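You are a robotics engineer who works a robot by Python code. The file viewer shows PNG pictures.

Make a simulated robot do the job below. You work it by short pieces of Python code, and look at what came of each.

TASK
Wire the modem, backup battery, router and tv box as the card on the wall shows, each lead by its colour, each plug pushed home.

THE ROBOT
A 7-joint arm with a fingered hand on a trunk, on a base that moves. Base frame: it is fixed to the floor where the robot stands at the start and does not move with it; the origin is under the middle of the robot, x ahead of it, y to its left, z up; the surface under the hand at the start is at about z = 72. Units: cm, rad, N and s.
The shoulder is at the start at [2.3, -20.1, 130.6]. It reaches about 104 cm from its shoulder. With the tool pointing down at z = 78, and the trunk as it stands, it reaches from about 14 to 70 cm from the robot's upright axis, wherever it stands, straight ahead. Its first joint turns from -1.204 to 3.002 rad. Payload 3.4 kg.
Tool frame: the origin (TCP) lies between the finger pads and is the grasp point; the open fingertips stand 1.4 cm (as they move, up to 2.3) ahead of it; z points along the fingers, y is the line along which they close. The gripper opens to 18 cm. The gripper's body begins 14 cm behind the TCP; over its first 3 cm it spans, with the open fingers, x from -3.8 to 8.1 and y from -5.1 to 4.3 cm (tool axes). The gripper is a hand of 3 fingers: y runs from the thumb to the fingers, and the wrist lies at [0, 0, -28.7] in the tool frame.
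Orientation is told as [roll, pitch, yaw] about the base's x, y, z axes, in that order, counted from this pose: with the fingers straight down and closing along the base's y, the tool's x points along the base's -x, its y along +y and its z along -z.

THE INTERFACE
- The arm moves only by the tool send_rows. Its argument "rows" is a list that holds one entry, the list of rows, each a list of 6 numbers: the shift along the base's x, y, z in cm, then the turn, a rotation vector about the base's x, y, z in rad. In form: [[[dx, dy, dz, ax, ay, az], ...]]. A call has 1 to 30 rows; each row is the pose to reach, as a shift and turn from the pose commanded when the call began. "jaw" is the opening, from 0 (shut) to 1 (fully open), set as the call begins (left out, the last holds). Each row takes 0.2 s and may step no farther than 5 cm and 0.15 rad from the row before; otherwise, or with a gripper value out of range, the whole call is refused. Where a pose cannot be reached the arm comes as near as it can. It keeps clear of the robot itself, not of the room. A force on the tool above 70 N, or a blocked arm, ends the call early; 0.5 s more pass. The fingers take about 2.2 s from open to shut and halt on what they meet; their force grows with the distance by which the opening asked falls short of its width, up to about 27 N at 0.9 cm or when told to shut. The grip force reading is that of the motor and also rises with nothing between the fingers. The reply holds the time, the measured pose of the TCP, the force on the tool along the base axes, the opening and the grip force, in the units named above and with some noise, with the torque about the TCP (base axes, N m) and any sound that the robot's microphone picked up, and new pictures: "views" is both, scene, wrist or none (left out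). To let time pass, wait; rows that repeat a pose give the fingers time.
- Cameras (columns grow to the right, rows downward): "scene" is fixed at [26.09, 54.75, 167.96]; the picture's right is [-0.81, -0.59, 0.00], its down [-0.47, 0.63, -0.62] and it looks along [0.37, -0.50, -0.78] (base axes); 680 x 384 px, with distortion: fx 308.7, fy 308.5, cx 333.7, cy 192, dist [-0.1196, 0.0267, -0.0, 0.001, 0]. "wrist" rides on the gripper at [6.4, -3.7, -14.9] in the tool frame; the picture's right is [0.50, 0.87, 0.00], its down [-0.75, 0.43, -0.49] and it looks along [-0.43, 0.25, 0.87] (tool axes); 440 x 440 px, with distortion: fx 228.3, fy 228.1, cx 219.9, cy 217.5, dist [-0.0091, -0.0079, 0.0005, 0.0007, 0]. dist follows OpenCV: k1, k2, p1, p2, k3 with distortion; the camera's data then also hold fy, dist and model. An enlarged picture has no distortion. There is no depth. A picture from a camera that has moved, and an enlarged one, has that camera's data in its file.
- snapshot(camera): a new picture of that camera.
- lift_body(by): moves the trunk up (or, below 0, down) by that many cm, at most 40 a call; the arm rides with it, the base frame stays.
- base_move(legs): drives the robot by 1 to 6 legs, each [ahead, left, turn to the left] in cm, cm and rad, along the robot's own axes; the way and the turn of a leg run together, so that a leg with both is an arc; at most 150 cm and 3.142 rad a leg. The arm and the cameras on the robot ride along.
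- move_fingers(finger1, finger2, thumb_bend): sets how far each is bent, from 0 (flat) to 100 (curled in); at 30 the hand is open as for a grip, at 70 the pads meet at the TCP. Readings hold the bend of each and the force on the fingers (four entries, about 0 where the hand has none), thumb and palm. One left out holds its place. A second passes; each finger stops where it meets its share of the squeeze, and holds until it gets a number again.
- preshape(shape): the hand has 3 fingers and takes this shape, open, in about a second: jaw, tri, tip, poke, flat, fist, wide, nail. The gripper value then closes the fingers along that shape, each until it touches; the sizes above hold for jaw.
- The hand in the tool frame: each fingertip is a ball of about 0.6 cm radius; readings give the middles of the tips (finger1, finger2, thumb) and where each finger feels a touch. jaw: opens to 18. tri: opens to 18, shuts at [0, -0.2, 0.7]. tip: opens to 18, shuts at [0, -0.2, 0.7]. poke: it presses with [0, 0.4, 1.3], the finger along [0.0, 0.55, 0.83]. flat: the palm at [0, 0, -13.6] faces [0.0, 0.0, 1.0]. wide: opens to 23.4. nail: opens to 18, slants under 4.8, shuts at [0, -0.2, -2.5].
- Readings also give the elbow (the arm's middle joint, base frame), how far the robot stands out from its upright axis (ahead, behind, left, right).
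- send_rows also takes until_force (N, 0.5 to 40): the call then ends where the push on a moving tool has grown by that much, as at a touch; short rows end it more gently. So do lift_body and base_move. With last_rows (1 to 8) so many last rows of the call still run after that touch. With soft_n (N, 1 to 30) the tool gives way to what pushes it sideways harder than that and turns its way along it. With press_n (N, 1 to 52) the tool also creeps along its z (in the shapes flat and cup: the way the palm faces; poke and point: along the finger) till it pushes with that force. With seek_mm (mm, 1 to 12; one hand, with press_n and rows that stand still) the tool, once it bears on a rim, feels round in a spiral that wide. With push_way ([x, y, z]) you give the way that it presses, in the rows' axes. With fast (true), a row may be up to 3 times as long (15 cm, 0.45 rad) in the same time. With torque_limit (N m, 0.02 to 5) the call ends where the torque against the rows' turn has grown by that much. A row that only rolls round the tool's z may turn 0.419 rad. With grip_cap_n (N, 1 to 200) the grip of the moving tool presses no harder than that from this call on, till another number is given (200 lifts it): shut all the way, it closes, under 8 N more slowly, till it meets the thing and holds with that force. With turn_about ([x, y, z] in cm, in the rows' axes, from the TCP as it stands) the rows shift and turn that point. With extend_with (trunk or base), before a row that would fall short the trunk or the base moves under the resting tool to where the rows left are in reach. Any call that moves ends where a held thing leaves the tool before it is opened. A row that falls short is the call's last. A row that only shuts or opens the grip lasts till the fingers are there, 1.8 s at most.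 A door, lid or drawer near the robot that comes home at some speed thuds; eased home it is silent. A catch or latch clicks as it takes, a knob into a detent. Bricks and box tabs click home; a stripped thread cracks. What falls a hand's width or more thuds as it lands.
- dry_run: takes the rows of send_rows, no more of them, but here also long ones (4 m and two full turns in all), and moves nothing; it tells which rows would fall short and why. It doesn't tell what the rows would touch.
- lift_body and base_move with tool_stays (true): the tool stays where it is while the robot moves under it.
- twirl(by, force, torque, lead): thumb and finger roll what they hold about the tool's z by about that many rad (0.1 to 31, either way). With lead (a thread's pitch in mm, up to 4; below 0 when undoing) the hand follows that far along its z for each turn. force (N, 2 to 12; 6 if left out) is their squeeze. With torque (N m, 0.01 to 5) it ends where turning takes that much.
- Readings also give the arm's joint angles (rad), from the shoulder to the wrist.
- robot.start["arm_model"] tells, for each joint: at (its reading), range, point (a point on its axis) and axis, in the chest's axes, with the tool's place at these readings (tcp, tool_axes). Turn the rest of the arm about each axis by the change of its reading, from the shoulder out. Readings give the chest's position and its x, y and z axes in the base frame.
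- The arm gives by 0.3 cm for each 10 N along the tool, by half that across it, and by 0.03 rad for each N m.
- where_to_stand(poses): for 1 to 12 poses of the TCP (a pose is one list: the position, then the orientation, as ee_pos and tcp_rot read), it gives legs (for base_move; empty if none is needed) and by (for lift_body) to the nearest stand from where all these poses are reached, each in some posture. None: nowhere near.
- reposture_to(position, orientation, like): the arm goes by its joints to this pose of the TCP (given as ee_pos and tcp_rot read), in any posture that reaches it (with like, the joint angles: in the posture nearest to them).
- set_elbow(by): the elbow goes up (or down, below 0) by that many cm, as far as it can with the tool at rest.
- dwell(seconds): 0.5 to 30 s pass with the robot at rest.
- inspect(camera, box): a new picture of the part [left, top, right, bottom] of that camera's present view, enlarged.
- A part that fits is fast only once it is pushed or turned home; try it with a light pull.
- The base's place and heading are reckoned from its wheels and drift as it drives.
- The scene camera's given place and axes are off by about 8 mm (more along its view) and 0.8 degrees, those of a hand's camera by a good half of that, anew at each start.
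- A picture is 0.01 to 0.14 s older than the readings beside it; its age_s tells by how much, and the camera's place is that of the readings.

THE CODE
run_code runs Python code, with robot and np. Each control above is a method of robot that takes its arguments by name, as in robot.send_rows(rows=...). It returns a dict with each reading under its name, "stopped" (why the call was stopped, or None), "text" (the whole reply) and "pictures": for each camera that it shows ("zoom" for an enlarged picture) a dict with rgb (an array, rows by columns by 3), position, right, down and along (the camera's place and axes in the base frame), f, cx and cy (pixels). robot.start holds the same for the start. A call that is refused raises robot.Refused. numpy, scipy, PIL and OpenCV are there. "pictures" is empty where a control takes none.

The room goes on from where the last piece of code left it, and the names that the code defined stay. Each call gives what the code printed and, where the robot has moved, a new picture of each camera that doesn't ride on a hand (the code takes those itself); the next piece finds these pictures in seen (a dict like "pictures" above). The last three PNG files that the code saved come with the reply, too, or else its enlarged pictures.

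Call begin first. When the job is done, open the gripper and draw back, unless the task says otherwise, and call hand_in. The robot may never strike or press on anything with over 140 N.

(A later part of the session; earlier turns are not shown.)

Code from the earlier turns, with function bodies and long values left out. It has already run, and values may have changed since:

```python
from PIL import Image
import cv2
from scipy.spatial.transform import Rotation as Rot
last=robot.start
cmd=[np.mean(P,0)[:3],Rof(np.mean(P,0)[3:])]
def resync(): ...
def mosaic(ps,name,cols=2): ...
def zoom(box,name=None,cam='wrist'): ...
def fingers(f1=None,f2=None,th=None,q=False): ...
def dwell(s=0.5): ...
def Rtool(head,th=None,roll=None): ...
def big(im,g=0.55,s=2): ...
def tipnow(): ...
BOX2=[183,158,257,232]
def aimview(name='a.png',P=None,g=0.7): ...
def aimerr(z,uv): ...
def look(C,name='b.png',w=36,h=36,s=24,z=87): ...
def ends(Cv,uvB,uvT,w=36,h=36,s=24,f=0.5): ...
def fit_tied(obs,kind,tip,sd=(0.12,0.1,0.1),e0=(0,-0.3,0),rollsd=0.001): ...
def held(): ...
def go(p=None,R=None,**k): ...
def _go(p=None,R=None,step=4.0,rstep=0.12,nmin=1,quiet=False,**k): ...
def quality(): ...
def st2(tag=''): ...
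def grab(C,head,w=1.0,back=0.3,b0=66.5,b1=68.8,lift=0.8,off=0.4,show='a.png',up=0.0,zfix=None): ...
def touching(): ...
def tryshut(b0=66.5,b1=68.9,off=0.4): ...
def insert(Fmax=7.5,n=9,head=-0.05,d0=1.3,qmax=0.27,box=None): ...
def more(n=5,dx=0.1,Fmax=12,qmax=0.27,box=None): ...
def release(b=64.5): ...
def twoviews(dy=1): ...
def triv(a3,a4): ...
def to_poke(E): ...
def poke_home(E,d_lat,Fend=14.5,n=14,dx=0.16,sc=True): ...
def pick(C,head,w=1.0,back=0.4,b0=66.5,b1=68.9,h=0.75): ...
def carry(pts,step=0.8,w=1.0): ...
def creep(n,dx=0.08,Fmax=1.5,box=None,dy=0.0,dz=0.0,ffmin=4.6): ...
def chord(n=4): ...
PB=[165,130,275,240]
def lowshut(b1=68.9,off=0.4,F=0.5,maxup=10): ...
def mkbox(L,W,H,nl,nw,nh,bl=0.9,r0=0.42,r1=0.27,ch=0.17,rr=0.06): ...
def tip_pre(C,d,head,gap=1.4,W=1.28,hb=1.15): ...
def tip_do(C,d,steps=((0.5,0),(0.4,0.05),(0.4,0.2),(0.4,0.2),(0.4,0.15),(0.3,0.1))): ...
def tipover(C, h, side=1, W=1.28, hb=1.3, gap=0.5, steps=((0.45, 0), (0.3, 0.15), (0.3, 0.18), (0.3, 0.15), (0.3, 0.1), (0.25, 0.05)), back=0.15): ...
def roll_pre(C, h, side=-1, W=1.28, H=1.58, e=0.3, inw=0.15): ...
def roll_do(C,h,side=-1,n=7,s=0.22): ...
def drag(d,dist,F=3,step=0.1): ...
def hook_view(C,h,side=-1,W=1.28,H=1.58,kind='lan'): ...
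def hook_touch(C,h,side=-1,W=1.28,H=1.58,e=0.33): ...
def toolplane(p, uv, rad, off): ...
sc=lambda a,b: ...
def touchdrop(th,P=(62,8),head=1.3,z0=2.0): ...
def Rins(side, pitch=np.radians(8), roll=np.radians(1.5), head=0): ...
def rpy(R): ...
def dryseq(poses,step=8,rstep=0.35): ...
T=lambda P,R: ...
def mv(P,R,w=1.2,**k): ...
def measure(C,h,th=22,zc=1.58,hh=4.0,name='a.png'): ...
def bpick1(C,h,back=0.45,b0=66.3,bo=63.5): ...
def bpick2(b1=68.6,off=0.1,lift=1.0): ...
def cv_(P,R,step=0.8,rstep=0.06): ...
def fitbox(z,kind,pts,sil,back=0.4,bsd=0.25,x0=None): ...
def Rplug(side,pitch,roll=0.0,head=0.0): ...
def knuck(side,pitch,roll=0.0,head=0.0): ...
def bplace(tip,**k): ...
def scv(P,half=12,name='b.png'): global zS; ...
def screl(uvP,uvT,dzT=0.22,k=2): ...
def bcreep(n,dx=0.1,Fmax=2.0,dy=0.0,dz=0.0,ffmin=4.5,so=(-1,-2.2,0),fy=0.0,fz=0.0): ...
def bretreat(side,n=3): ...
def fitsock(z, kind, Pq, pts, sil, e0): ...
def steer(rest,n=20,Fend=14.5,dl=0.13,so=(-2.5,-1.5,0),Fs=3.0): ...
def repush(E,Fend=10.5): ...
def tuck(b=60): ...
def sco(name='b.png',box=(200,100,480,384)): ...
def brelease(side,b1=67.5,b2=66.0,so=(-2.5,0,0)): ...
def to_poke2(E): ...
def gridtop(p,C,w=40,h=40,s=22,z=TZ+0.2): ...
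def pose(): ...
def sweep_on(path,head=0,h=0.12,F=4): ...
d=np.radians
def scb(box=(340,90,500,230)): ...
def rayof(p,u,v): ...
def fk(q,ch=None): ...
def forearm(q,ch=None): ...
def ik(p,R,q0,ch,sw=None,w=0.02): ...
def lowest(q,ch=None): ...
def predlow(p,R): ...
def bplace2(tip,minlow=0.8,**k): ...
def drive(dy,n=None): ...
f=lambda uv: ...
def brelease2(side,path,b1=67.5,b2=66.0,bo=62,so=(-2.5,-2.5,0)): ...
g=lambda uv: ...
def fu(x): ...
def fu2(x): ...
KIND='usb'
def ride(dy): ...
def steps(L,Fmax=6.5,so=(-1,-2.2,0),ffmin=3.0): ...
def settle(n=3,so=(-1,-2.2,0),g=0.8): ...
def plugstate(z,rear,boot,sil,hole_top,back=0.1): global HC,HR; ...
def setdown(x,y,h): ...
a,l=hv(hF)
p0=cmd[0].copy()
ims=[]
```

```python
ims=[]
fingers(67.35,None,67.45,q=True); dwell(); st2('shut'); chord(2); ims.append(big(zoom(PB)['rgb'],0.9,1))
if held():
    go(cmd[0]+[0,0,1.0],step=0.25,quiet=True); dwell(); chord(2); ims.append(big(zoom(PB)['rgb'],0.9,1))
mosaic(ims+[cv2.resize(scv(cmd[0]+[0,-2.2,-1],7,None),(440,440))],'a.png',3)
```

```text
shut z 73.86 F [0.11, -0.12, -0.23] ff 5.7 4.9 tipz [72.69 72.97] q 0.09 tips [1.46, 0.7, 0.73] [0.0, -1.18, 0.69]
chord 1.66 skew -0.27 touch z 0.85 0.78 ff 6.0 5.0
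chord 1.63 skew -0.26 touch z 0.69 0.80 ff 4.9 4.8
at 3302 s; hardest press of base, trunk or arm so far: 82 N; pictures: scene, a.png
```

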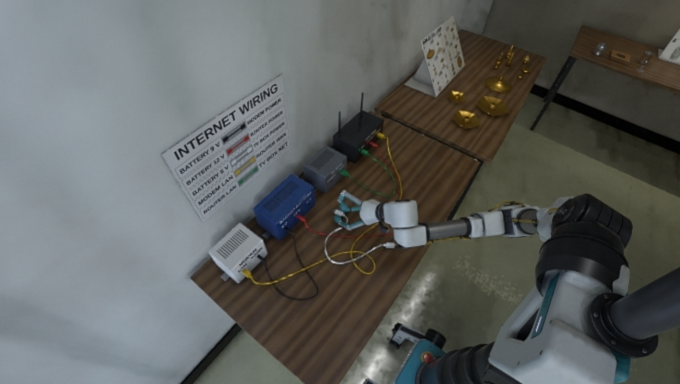

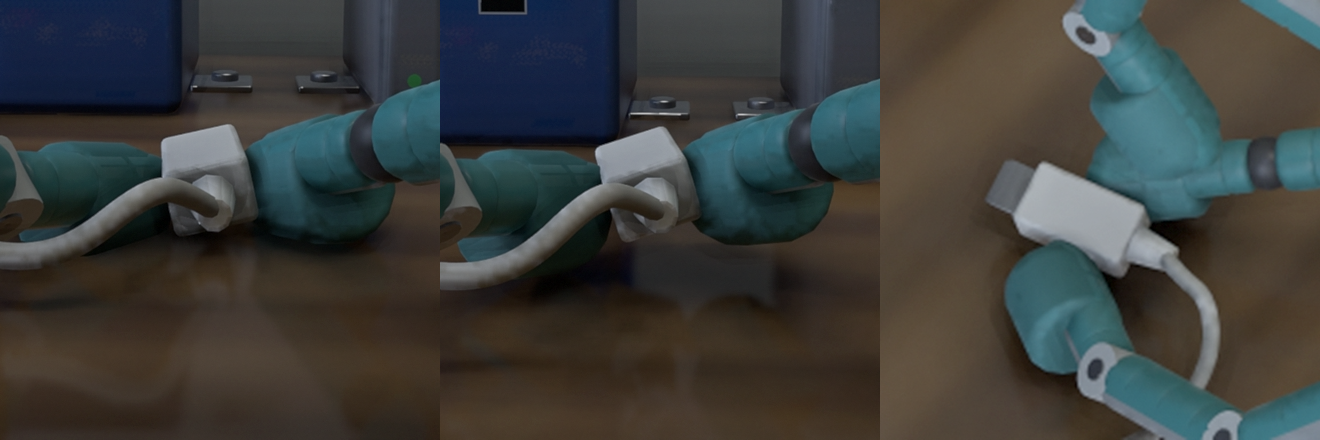

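```python
ims=[]
go(cmd[0]-[0,0,0.85],step=0.25,quiet=True); dwell(); st2('down')
fingers(66.2,None,66.2,q=True); dwell(); st2('66.2'); ims.append(big(zoom(PB)['rgb'],0.9,1))
fingers(65.6,None,65.7,q=True); dwell(); st2('65.6'); ims.append(big(zoom(PB)['rgb'],0.9,1))
go(cmd[0]+[0,0,0.1],quiet=True); dwell(); st2('up'); ims.append(big(zoom(PB)['rgb'],0.9,1))
fingers(66.3,None,66.1,q=True); dwell(); st2('light'); ims.append(big(zoom(PB)['rgb'],0.9,1))
for i in range(4):
    go(cmd[0]-[0,0,0.07],quiet=True); dwell(); st2('press')
    if last['mean force'][2]>1.5: break
ims.append(big(zoom(PB)['rgb'],0.9,1))
mosaic(ims+[cv2.resize(scv(cmd[0]+[0,-2.2,-1],7,None),(440,440))],'a.png',3)
```

```text
down z 74.06 F [-0.58, 0.1, 0.03] ff 5.3 4.9 tipz [72.75 73.17] q 0.08 tips [1.59, 0.61, 0.75] [0.0, -1.18, 0.69]
66.2 z 74.04 F [-0.14, 0.19, 0.35] ff 0.6 0.5 tipz [73.22 72.91] q 0.01 tips [1.06, 0.73, 0.62] [-0.05, -1.9, 0.68]
65.6 z 74.05 F [0.11, 0.17, -0.61] ff 0.1 0.0 tipz [72.91 72.91] q None tips [1.48, 0.86, 0.76] [0.0, -1.79, 0.7]
up z 74.1 F [-0.27, -0.02, 0.13] ff 0.1 0.0 tipz [72.96 72.96] q None tips [1.48, 0.86, 0.76] [0.0, -1.79, 0.7]
light z 74.09 F [-0.32, 0.3, -0.42] ff 1.9 1.8 tipz [73.19 72.99] q -0.08 tips [1.21, 0.63, 0.52] [-0.01, -1.7, 0.71]
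press z 74.1 F [0.03, -0.36, -0.25] ff 2.0 1.8 tipz [73.2 73. ] q 0.04 tips [1.21, 0.63, 0.52] [-0.01, -1.7, 0.71]
press z 73.99 F [-0.12, 0.25, 0.14] ff 1.9 1.8 tipz [73.09 72.89] q 0.0 tips [1.21, 0.63, 0.52] [-0.01, -1.7, 0.71]
press z 73.95 F [-0.2, 0.22, 0.18] ff 1.9 1.8 tipz [73.05 72.85] q -0.06 tips [1.21, 0.63, 0.52] [-0.01, -1.7, 0.71]
press z 73.91 F [-0.22, 0.13, -0.16] ff 1.9 1.8 tipz [73.01 72.81] q -0.07 tips [1.21, 0.63, 0.52] [-0.01, -1.7, 0.71]
at 3313 s; hardest press of base, trunk or arm so far: 82 N; pictures: scene, a.png
```

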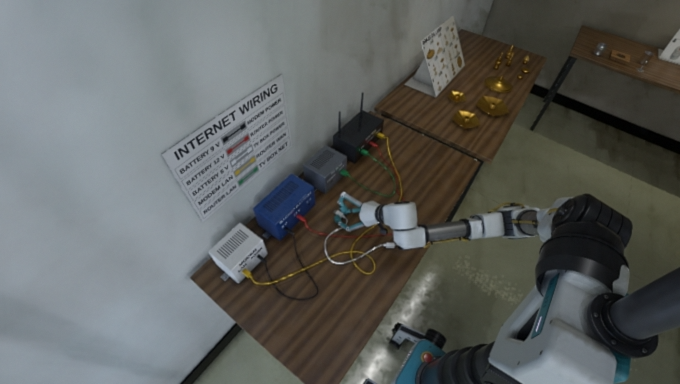

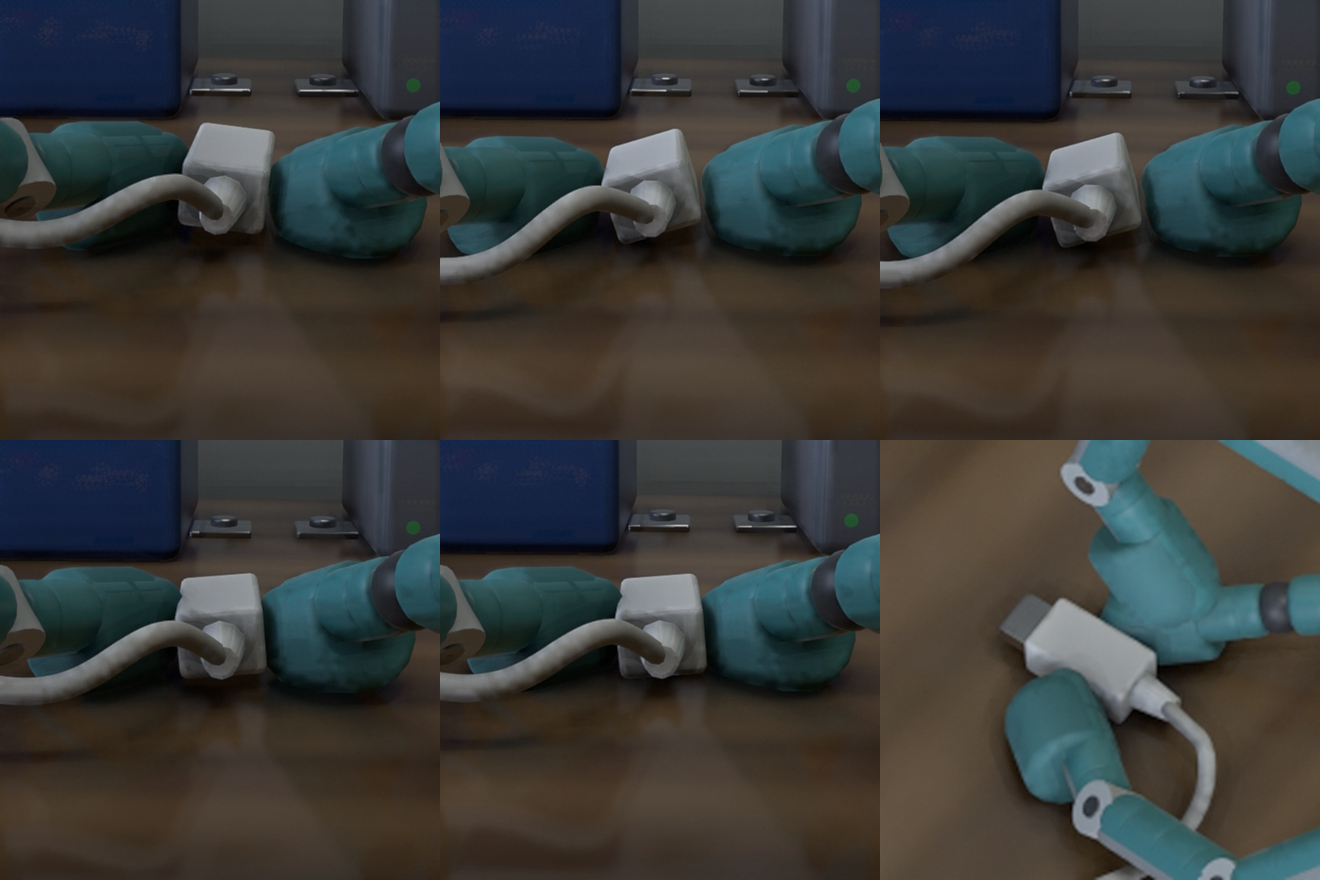

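```python
ims=[]
for i in range(7):
    go(cmd[0]-[0,0,0.07],quiet=True); dwell(); st2('press'); print('     ',last.get('touch'))
    if i%2==0: ims.append(big(zoom(PB)['rgb'],0.9,1))
    if last['mean force'][2]>3.2: break
ims.append(big(zoom(PB)['rgb'],0.9,1))
mosaic(ims+[cv2.resize(scv(cmd[0]+[0,-2.2,-1],7,None),(440,440))],'a.png',3)
```

```text
press z 73.92 F [-0.47, 0.0, 0.24] ff 1.8 1.8 tipz [73.02 72.82] q -0.05 tips [1.21, 0.63, 0.52] [-0.01, -1.7, 0.71]
      [[0.95, 0.29, 0.49], None, [0.29, -1.09, 0.69]]
press z 73.76 F [-0.39, -0.15, 2.35] ff 1.6 4.4 tipz [72.93 72.85] q 0.2 tips [1.17, 0.74, 0.53] [-0.06, -1.6, 0.53]
      [[0.87, 0.38, 0.51], None, [0.26, -1.49, 1.0]]
STOP stopped in row 1: the held thing left the tool; the commanded pose is now the measured one
press z 73.95 F [0.22, -0.09, 0.81] ff 1.8 3.1 tipz [73.04 72.82] q 0.17 tips [0.97, 0.3, 0.6] [0.06, -2.04, 0.47]
      [[0.82, -0.06, 0.5], None, [0.29, -1.94, 0.87]]
STOP stopped in row 1: the held thing left the tool; the commanded pose is now the measured one
press z 73.8 F [-0.15, -0.23, 0.22] ff 0.8 0.8 tipz [72.85 72.8 ] q 0.04 tips [1.28, 1.1, 0.82] [-0.03, -1.33, 0.79]
      [[1.05, 0.72, 0.75], None, [0.31, -0.92, 0.88]]
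press z 73.84 F [0.01, 0.0, 1.43] ff 0.9 1.0 tipz [72.89 72.84] q 0.13 tips [1.33, 1.02, 0.72] [0.03, -1.3, 0.76]
      [[0.96, 0.58, 0.66], None, [0.37, -1.09, 1.11]]
press z 73.84 F [-0.55, 0.4, 0.74] ff 2.6 2.3 tipz [72.74 72.84] q 0.18 tips [1.36, 0.84, 0.82] [0.03, -1.3, 0.76]
      [[1.21, 0.54, 1.05], None, [0.24, -1.06, 1.01]]
press z 73.82 F [-0.19, 0.37, 3.09] ff 1.8 3.5 tipz [72.79 72.75] q 0.29 tips [1.4, 0.93, 0.71] [0.05, -1.36, 0.8]
      [[1.18, 0.47, 0.84], None, [0.36, -1.25, 1.28]]
at 3322 s; hardest press of base, trunk or arm so far: 82 N; pictures: scene, a.png
```

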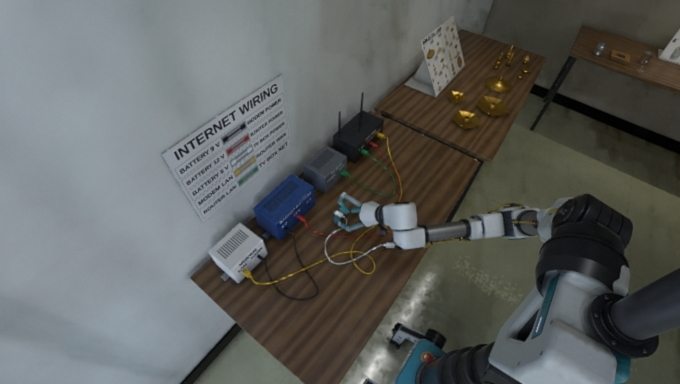

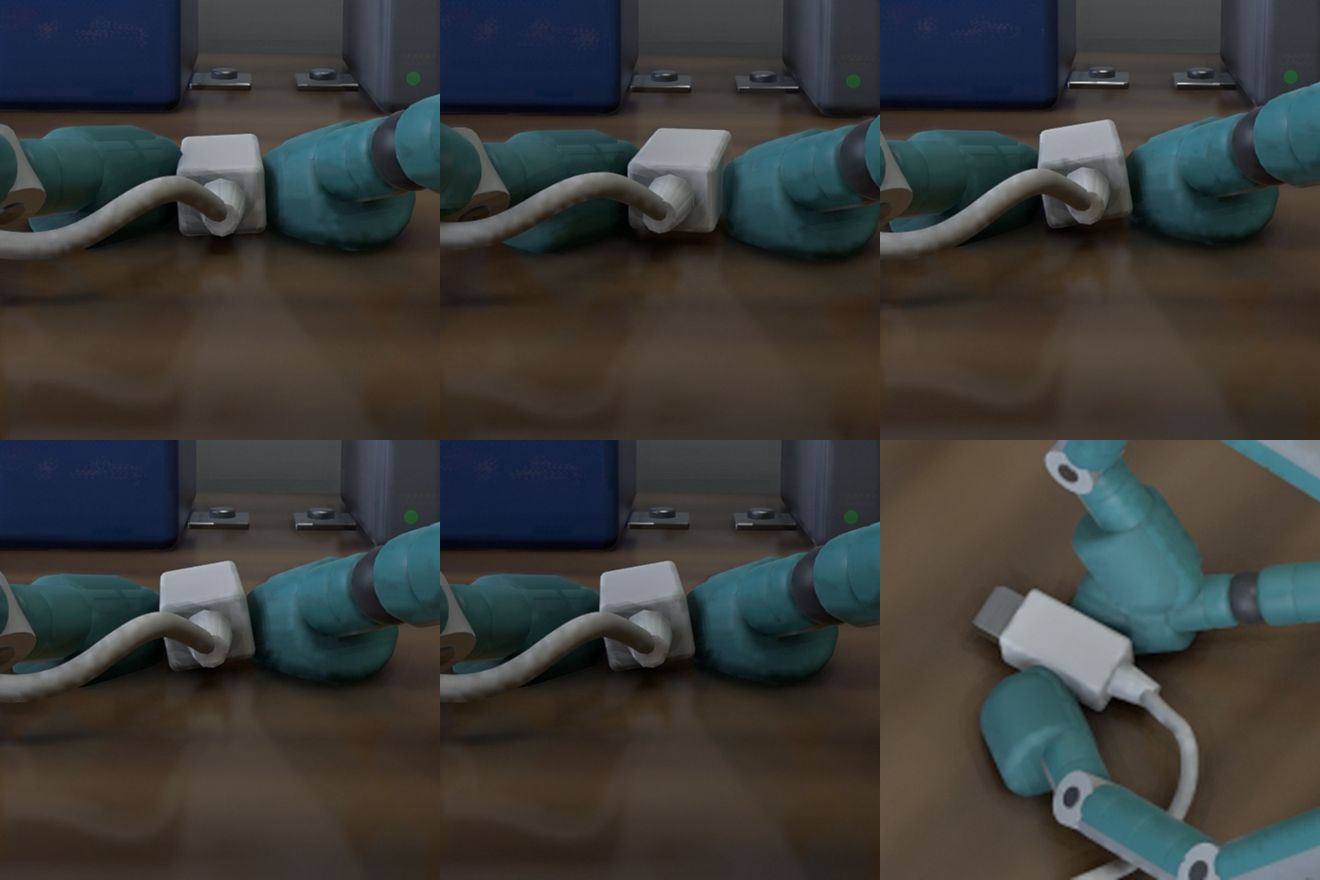

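```python
ims=[]
go(cmd[0]+[0,0,0.14],quiet=True); fingers(65.5,None,65.6,q=True); dwell(1); st2('open'); ims.append(big(zoom(PB)['rgb'],0.9,1))
for i in range(4):
    if max(last['finger forces'])<0.3 and last['mean force'][2]<0.8: break
    go(cmd[0]+[0,0,0.04],quiet=True); dwell(); st2('free')
fingers(67.4,None,67.45,q=True); dwell(); st2('shut'); chord(2); ims.append(big(zoom(PB)['rgb'],0.9,1))
if held():
    go(cmd[0]+[0,0,1.0],step=0.25,quiet=True); dwell(); chord(2); ims.append(big(zoom(PB)['rgb'],0.9,1))
mosaic(ims+[cv2.resize(scv(cmd[0]+[0,-2.2,-1],7,None),(440,440))],'a.png',4)
```

```text
open z 73.92 F [-1.34, -0.19, 5.21] ff 0.0 5.9 tipz [72.83 72.68] q None tips [1.44, 0.91, 0.75] [0.0, -1.93, 0.78]
free z 73.92 F [-2.36, -0.76, 5.44] ff 0.1 5.9 tipz [72.83 72.68] q None tips [1.44, 0.91, 0.75] [0.0, -1.93, 0.78]
free z 73.95 F [-1.49, -0.63, 4.83] ff 0.0 4.2 tipz [72.86 72.59] q None tips [1.44, 0.91, 0.75] [0.09, -2.05, 0.8]
free z 73.95 F [-1.99, -0.28, 3.63] ff 0.1 4.3 tipz [72.86 72.59] q None tips [1.44, 0.91, 0.75] [0.09, -2.05, 0.8]
free z 73.96 F [-1.68, -0.39, 3.96] ff 0.0 3.7 tipz [72.87 72.6 ] q None tips [1.44, 0.91, 0.75] [0.09, -2.05, 0.8]
shut z 74.1 F [-0.24, 0.19, 0.64] ff 0.1 0.2 tipz [72.81 73.11] q None tips [1.94, 1.72, 1.04] [0.06, -1.56, 0.54]
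chord 1.73 skew 0.11 touch z 0.78 0.84 ff 2.3 2.1
chord 1.70 skew 0.12 touch z 0.78 0.88 ff 2.6 2.5
at 3335 s; hardest press of base, trunk or arm so far: 82 N; pictures: scene, a.png
```

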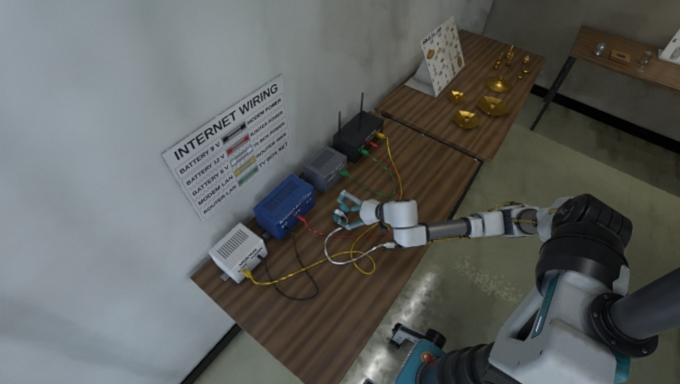

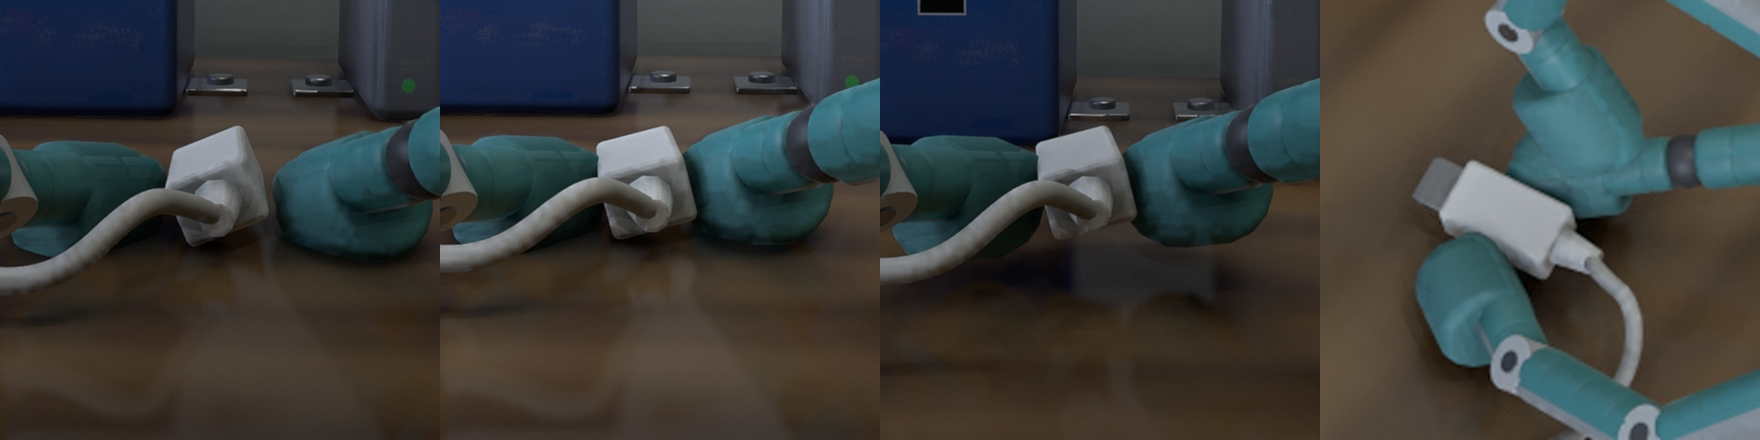

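```python
ims=[]
p=cmd[0].copy(); p[2]=74.2; go(p,step=0.2,quiet=True); dwell(); st2('down')
fingers(65.75,None,65.85,q=True); dwell(1); st2('open'); ims.append(big(zoom(PB)['rgb'],0.9,1))
for i in range(10):
    go(cmd[0]-[0,0,0.05]-0.02*l,quiet=True); dwell(); st2('sink')
    if last['mean force'][2]>0.9 or max(last['finger forces'])>0.6: break
for i in range(5):
    go(cmd[0]+[0,0,0.03],quiet=True); dwell(); st2('free')
    if max(last['finger forces'])<0.35 and last['mean force'][2]<0.8: break
ims.append(big(zoom(PB)['rgb'],0.9,1))
mosaic(ims+[cv2.resize(scv(cmd[0]+[0,-2.2,-1],7,None),(440,440))],'a.png',3)
```

```text
down z 74.16 F [-0.16, 0.18, 0.1] ff 2.6 2.5 tipz [73.04 73.14] q -0.03 tips [1.4, 0.92, 0.85] [0.08, -1.16, 0.82]
open z 74.17 F [0.05, 0.04, 0.19] ff 0.0 0.0 tipz [72.97 73.04] q None tips [1.57, 0.89, 0.77] [0.02, -1.79, 0.67]
sink z 74.17 F [-0.05, 0.23, 0.28] ff 0.0 0.0 tipz [72.97 73.04] q None tips [1.57, 0.89, 0.77] [0.02, -1.79, 0.67]
sink z 74.11 F [-0.38, 0.19, -0.21] ff 0.0 0.0 tipz [72.91 72.98] q None tips [1.57, 0.89, 0.77] [0.02, -1.79, 0.67]
sink z 73.97 F [-0.36, 0.3, 0.29] ff 0.1 0.0 tipz [72.77 72.84] q None tips [1.57, 0.89, 0.77] [0.02, -1.79, 0.67]
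sink z 74.03 F [0.18, -0.26, -0.31] ff 0.0 0.0 tipz [72.83 72.9 ] q None tips [1.57, 0.89, 0.77] [0.02, -1.79, 0.67]
sink z 74.0 F [0.28, -0.04, 0.04] ff 0.0 0.0 tipz [72.81 72.87] q None tips [1.57, 0.89, 0.77] [0.02, -1.79, 0.67]
sink z 73.79 F [-0.11, -0.33, 0.33] ff 0.1 0.4 tipz [72.59 72.75] q None tips [1.57, 0.89, 0.77] [-0.03, -1.67, 0.66]
sink z 73.77 F [-0.13, 0.12, 2.63] ff 0.0 2.1 tipz [72.57 72.73] q None tips [1.57, 0.89, 0.77] [-0.02, -1.86, 0.52]
free z 73.85 F [0.1, 0.81, 2.49] ff 0.1 3.9 tipz [72.63 72.72] q None tips [1.59, 0.76, 0.71] [-0.05, -2.07, 0.57]
free z 73.82 F [0.24, -1.13, 2.2] ff 0.3 2.5 tipz [72.62 72.63] q None tips [1.65, 0.95, 0.72] [0.09, -1.73, 0.73]
free z 73.85 F [-0.07, -0.28, 0.62] ff 0.1 0.5 tipz [72.66 72.7 ] q None tips [1.65, 0.95, 0.72] [0.02, -1.69, 0.76]
free z 74.03 F [-0.22, -0.08, -0.05] ff 0.0 0.1 tipz [72.84 72.88] q None tips [1.65, 0.95, 0.72] [0.02, -1.69, 0.76]
at 3350 s; hardest press of base, trunk or arm so far: 82 N; pictures: scene, a.png
```

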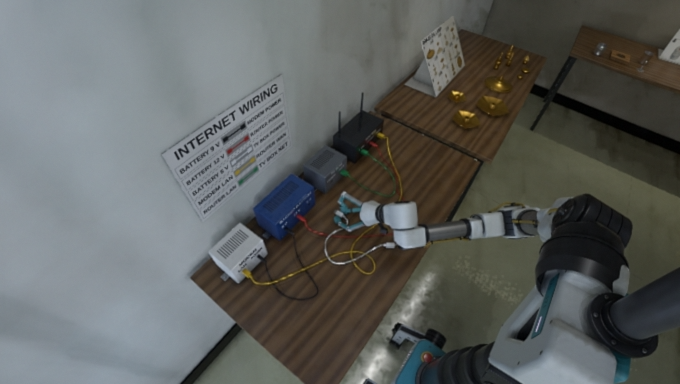

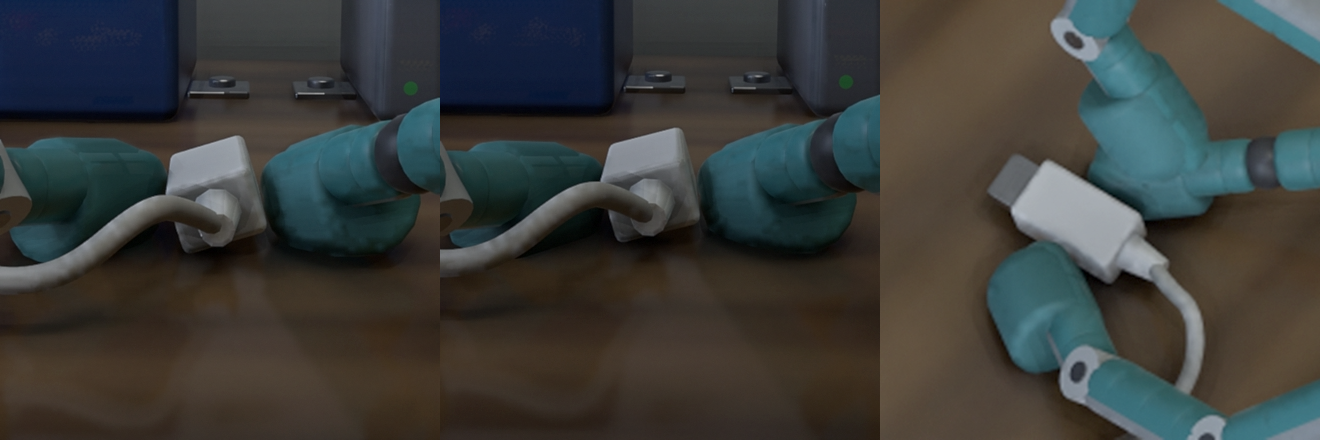

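```python
ims=[]
fingers(67.5,None,67.55,q=True); dwell(); st2('shut'); chord(2); ims.append(big(zoom(PB)['rgb'],0.9,1))
if held():
    go(cmd[0]+[0,0,1.0],step=0.25,quiet=True); dwell(); chord(2); ims.append(big(zoom(PB)['rgb'],0.9,1))
mosaic(ims+[cv2.resize(scv(cmd[0]+[0,-2.2,-1],7,None),(440,440))],'a.png',3)
```

```text
shut z 74.04 F [-0.02, 0.02, 0.02] ff 6.7 6.5 tipz [73.07 73.05] q -0.06 tips [1.12, 0.68, 0.76] [0.02, -1.32, 0.74]
chord 1.58 skew 0.12 touch z 0.71 0.84 ff 6.7 6.6
chord 1.62 skew 0.16 touch z 0.70 0.80 ff 6.7 6.5
at 3355 s; hardest press of base, trunk or arm so far: 82 N; pictures: scene, a.png
```

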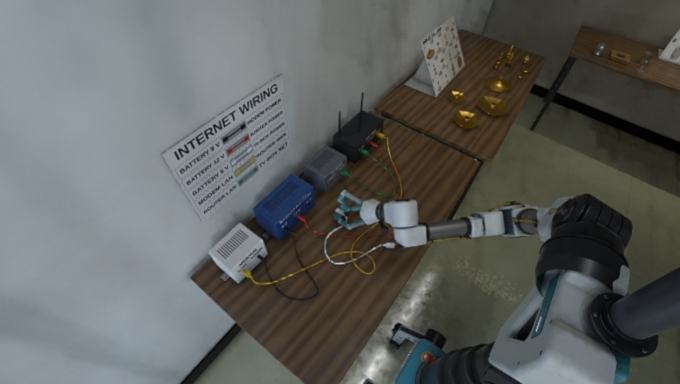

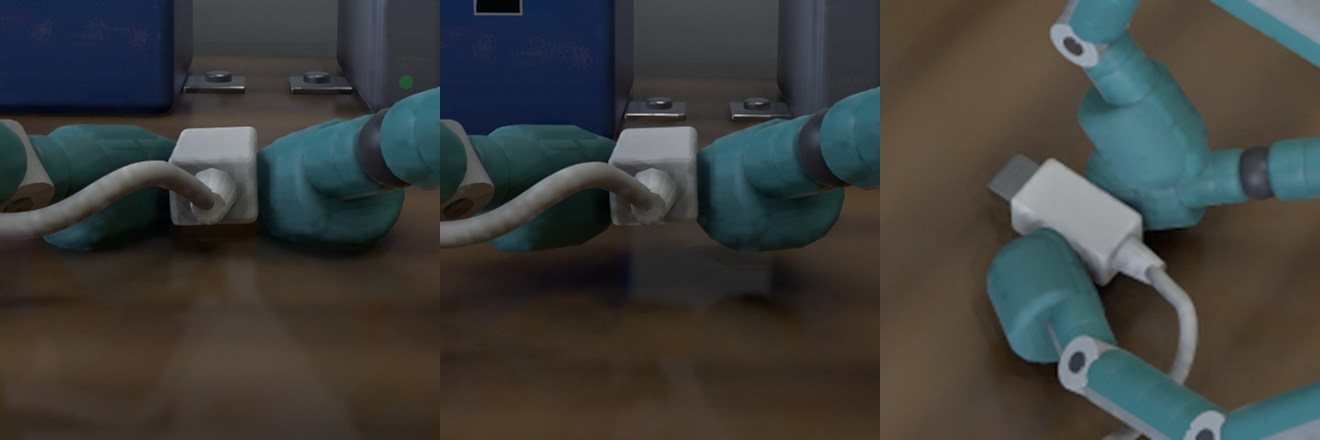

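```python
ok=cv_(np.array([63,4,78.]),Rtool(0),step=0.5) and cv_(np.array([66.5,8.5,75.8]),Rtool(0),step=0.5); dwell(); resync(); chord(2); print(last['elbow'],last['joint angles'],lowest(last['joint angles']))
zB=zoom(BOX2); Image.fromarray(big(zB['rgb'],0.8)).save('a.png'); scv(cmd[0]+[1,-2.2,-1],7);
```

```text
chord 1.62 skew 0.15 touch z 0.71 0.81 ff 6.6 6.6
[15.55, -12.63, 88.25] [0.358, 0.499, -0.785, 1.887, -0.127, -1.138, -0.103] 13.6
at 3362 s; hardest press of base, trunk or arm so far: 82 N; pictures: scene, a.png, b.png
```

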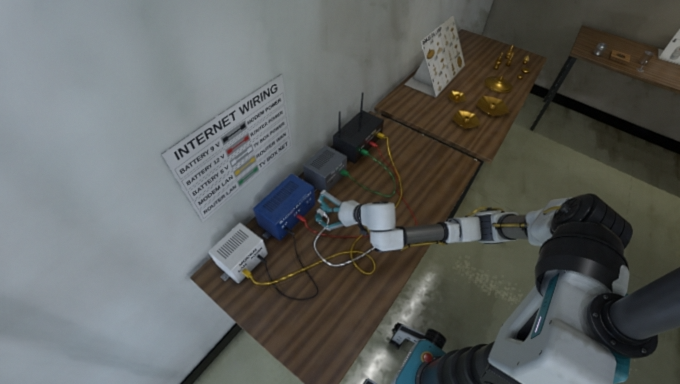

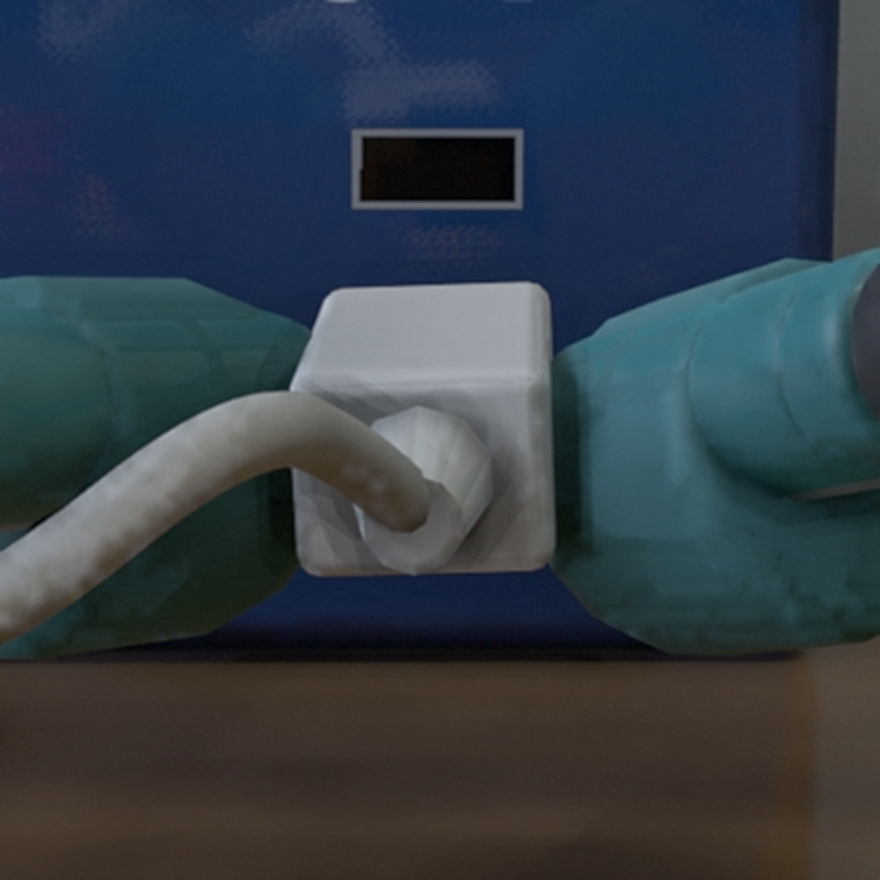

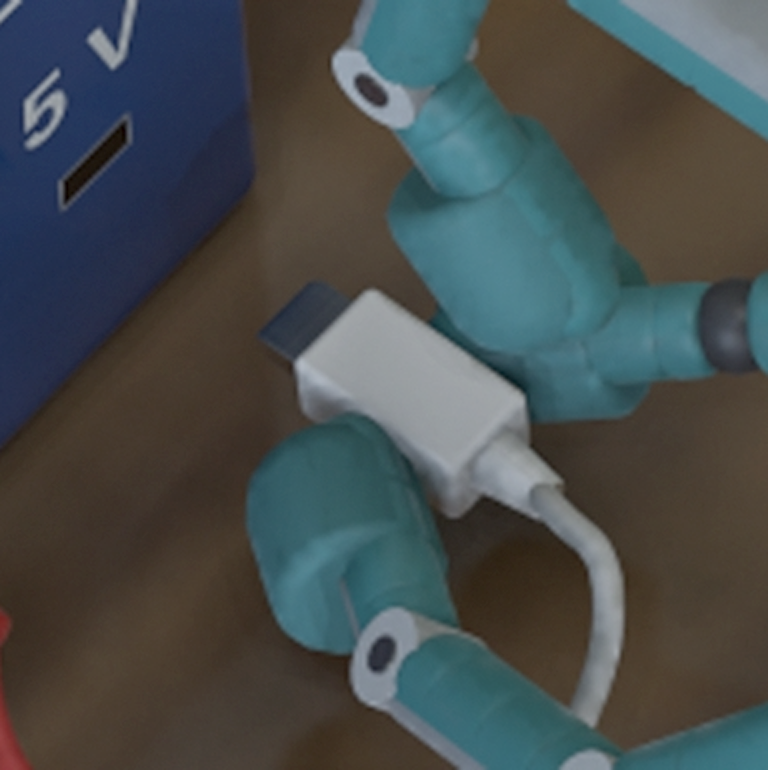

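```python
HC,HR=fitbox(zB,KIND,[((-1.38,0,0),(424,476)),((-2.36,0,0),(413,525))],[('body',p) for p in [(350,287),(520,282),(551,320),(554,450),(555,540),(520,571),(330,576),(296,520),(308,340)]],back=0.2,bsd=0.15,x0=np.array([0.2,0,0,-np.pi/2,0,0]))
SIDE=1; PITCH=0.0; PROLL=0.0; HEAD=0.0
PORT=np.array([72.43,8.6,76.4]); PORT=aimerr(zB,(437,169))
print(Rot.from_matrix(Rplug(SIDE,PITCH,PROLL,HEAD)@HR.T@cmd[1].T).as_rotvec())
bplace2(PORT+[-2.5,0,-0.3],step=0.4) and bplace2(PORT+[-1.3,0,0.0],step=0.3)
zA=aimview('a.png',g=0.8); print(last['finger forces']); scv(PORT+[-1,-2.2,0],7);
```

```text
in hand: offset [ 0.32 -0.09  0.09] roll,pitch,yaw [-1.609, 0.01, -0.05] res [0.5, -0.1, -0.4, 0.8, -0.2, -0.1, 0.1, -0.3, -0.0, -0.6, -0.3, -0.0, -0.2, -0.8, 0.2, -0.6] sd [0.102, 0.007, 0.028, 0.011, 0.007, 0.005]
port [72.43  8.35 76.57] minus tip [3.16 0.04 0.76]
[ 0.04 -0.01  0.05]
pred (np.float64(14.0), np.float64(1.9), np.float64(0.0)) now 14.0 [0.361, 0.539, -0.768, 1.895, -0.061, -1.068, -0.129] tip-port [-2.5 -0.  -0.3] [0.04, 0.42, 0.05] [1.62, 23.78, 120.75]
pred (np.float64(14.3), np.float64(1.87), np.float64(0.0)) now 14.4 [0.389, 0.527, -0.77, 1.869, -0.044, -1.065, -0.14] tip-port [-1.3 -0.   0. ] [-0.22, -0.21, -0.08] [1.58, 23.86, 120.82]
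[6.6, 0.0, 0.1, 0.0, 6.5, 0.0]
at 3366 s; hardest press of base, trunk or arm so far: 82 N; pictures: scene, a.png, b.png
```

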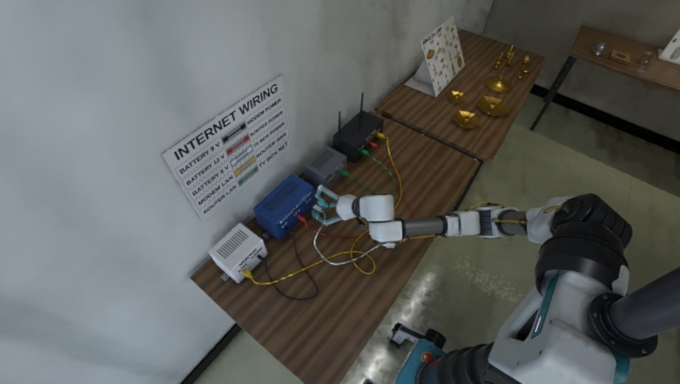

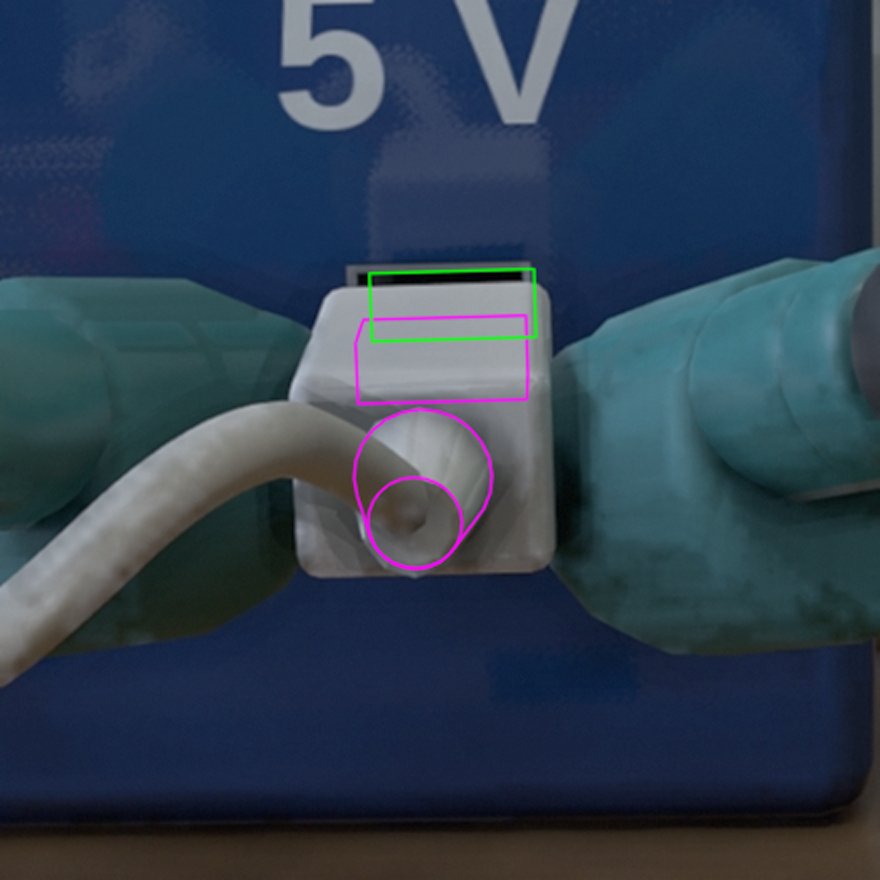

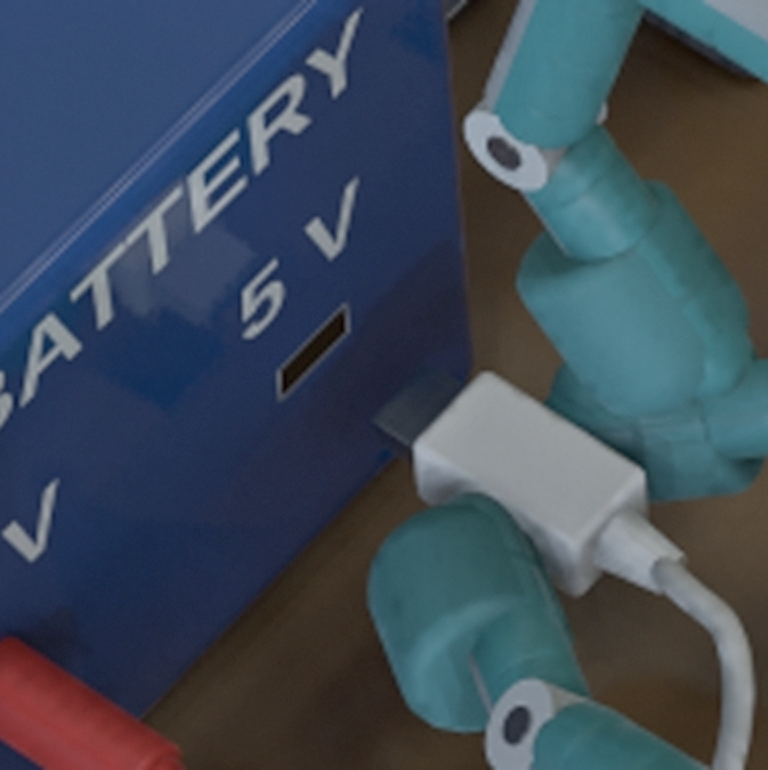

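```python
e=screl((281,385),(376,420),dzT=0.05)
PORT[0]=0.3*PORT[0]+0.7*(tipnow()[0]+e[0]); PORT=aimerr(zA,(441,306))
bplace2(PORT+[-0.5,0,0.0],step=0.25)
zA=aimview('a.png',g=0.8); scv(PORT+[-1,-2.2,0],7);
```

```text
scene: port [72.69  7.09 76.68] port minus tip [ 1.41  0.28 -0.05]
port [72.51  8.45 76.55] minus tip [ 1.38  0.09 -0.02]
pred (np.float64(14.5), np.float64(1.85), np.float64(0.0)) now 14.4 [0.408, 0.517, -0.771, 1.841, -0.035, -1.056, -0.147] tip-port [-0.5 -0.   0. ] [0.04, 0.11, -0.62] [1.59, 23.86, 120.82]
at 3368 s; hardest press of base, trunk or arm so far: 82 N; pictures: scene, a.png, b.png
```

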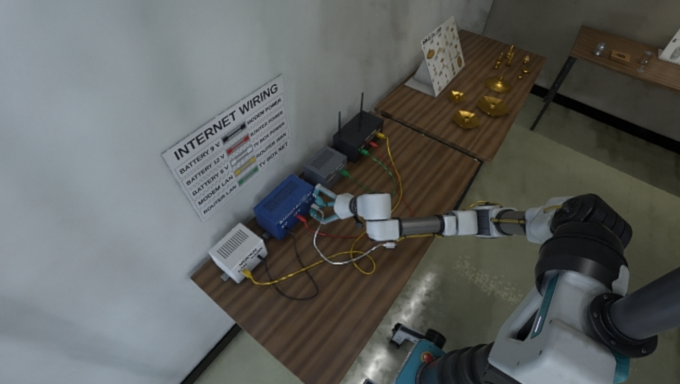

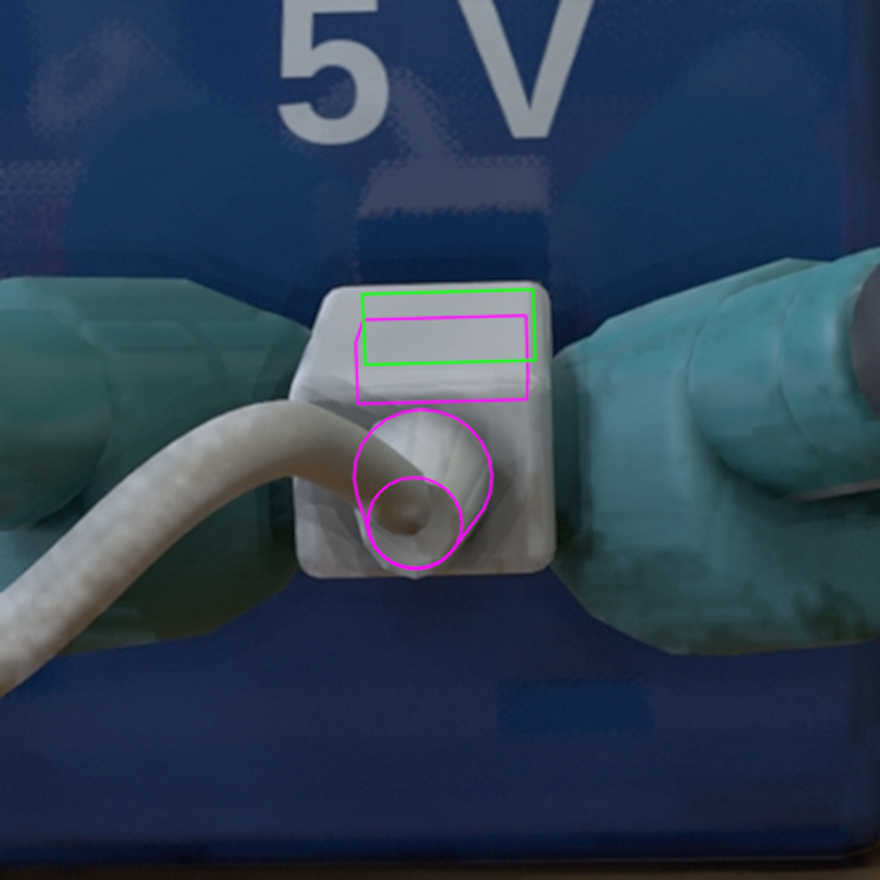

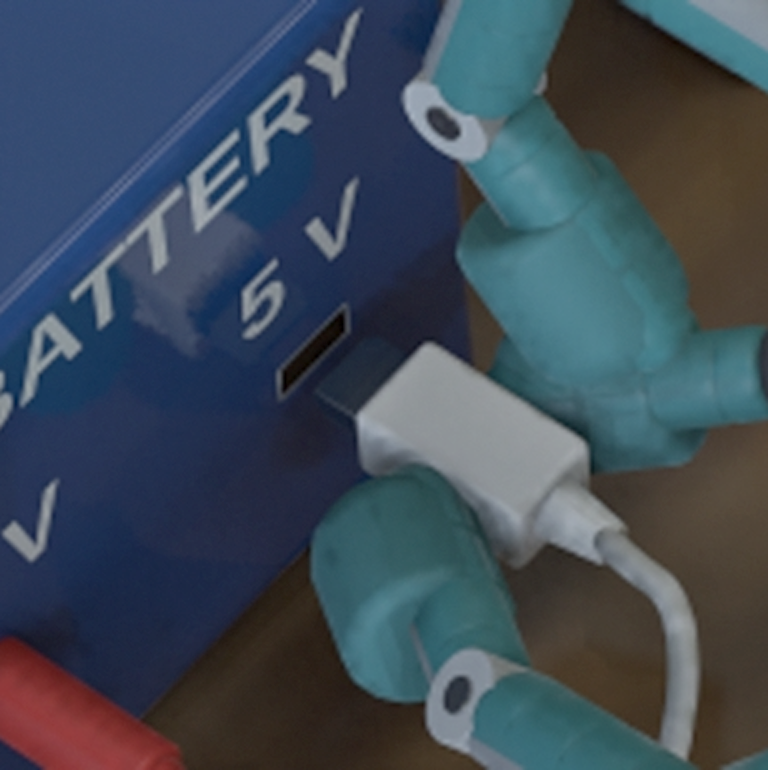

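```python
bcreep(11,dx=0.1,Fmax=3.5,so=(-1,-2.2,0),ffmin=3.5,fy=0.03,fz=0.03); print(last['finger forces'])
```

```text
cmd [69.25  8.51 77.41] ee [69.24, 8.57, 77.37] F [-0.3, 0.03, -0.21] ff 6.6 6.6 heard None touch [[0.93, 0.36, 0.71], [0.19, -1.12, 0.81]]
   depth -0.40
cmd [69.35  8.51 77.4 ] ee [69.47, 8.48, 77.44] F [0.22, 0.18, -0.33] ff 6.7 6.6 heard None touch [[0.92, 0.38, 0.64], [0.25, -1.07, 0.84]]
   depth -0.30
cmd [69.45  8.52 77.39] ee [69.58, 8.54, 77.53] F [0.48, -0.01, -0.13] ff 6.6 6.6 heard None touch [[0.91, 0.37, 0.68], [0.28, -1.09, 0.8]]
   depth -0.20
cmd [69.55  8.52 77.39] ee [69.64, 8.51, 77.42] F [0.07, 0.3, -0.42] ff 6.7 6.6 heard None touch [[0.9, 0.41, 0.7], [0.17, -1.09, 0.84]]
   depth -0.10
cmd [69.65  8.53 77.38] ee [69.64, 8.52, 77.42] F [-0.1, 0.36, 0.1] ff 6.6 6.7 heard None touch [[0.95, 0.41, 0.69], [0.23, -1.09, 0.8]]
   depth 0.00
cmd [69.75  8.54 77.38] ee [69.84, 8.5, 77.5] F [-0.58, -0.01, 0.09] ff 6.8 6.7 heard None touch [[0.95, 0.38, 0.68], [0.19, -1.09, 0.79]]
   depth 0.10
cmd [69.85  8.54 77.38] ee [69.93, 8.52, 77.56] F [-2.04, -0.1, -0.01] ff 6.8 6.7 heard None touch [[0.85, 0.25, 0.74], [0.2, -1.13, 0.89]]
   depth 0.20
cmd [69.95  8.53 77.38] ee [70.03, 8.51, 77.36] F [-2.41, -0.27, -0.08] ff 6.7 6.9 heard None touch [[0.91, 0.26, 0.68], [0.21, -1.12, 0.73]]
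   depth 0.30
cmd [70.05  8.53 77.38] ee [70.0, 8.51, 77.4] F [-3.46, -0.2, 0.01] ff 6.8 7.2 heard None touch [[1.03, 0.42, 0.71], [0.17, -1.12, 0.75]]
   depth 0.40
cmd [70.15  8.52 77.38] ee [70.06, 8.56, 77.44] F [-3.9, -0.61, -0.15] ff 6.8 7.0 heard None touch [[0.98, 0.33, 0.72], [0.21, -1.07, 0.77]]
   depth 0.50
[6.8, 0.0, 0.1, 0.0, 7.0, 0.1]
at 3382 s; hardest press of base, trunk or arm so far: 82 N; pictures: scene, a.png
```

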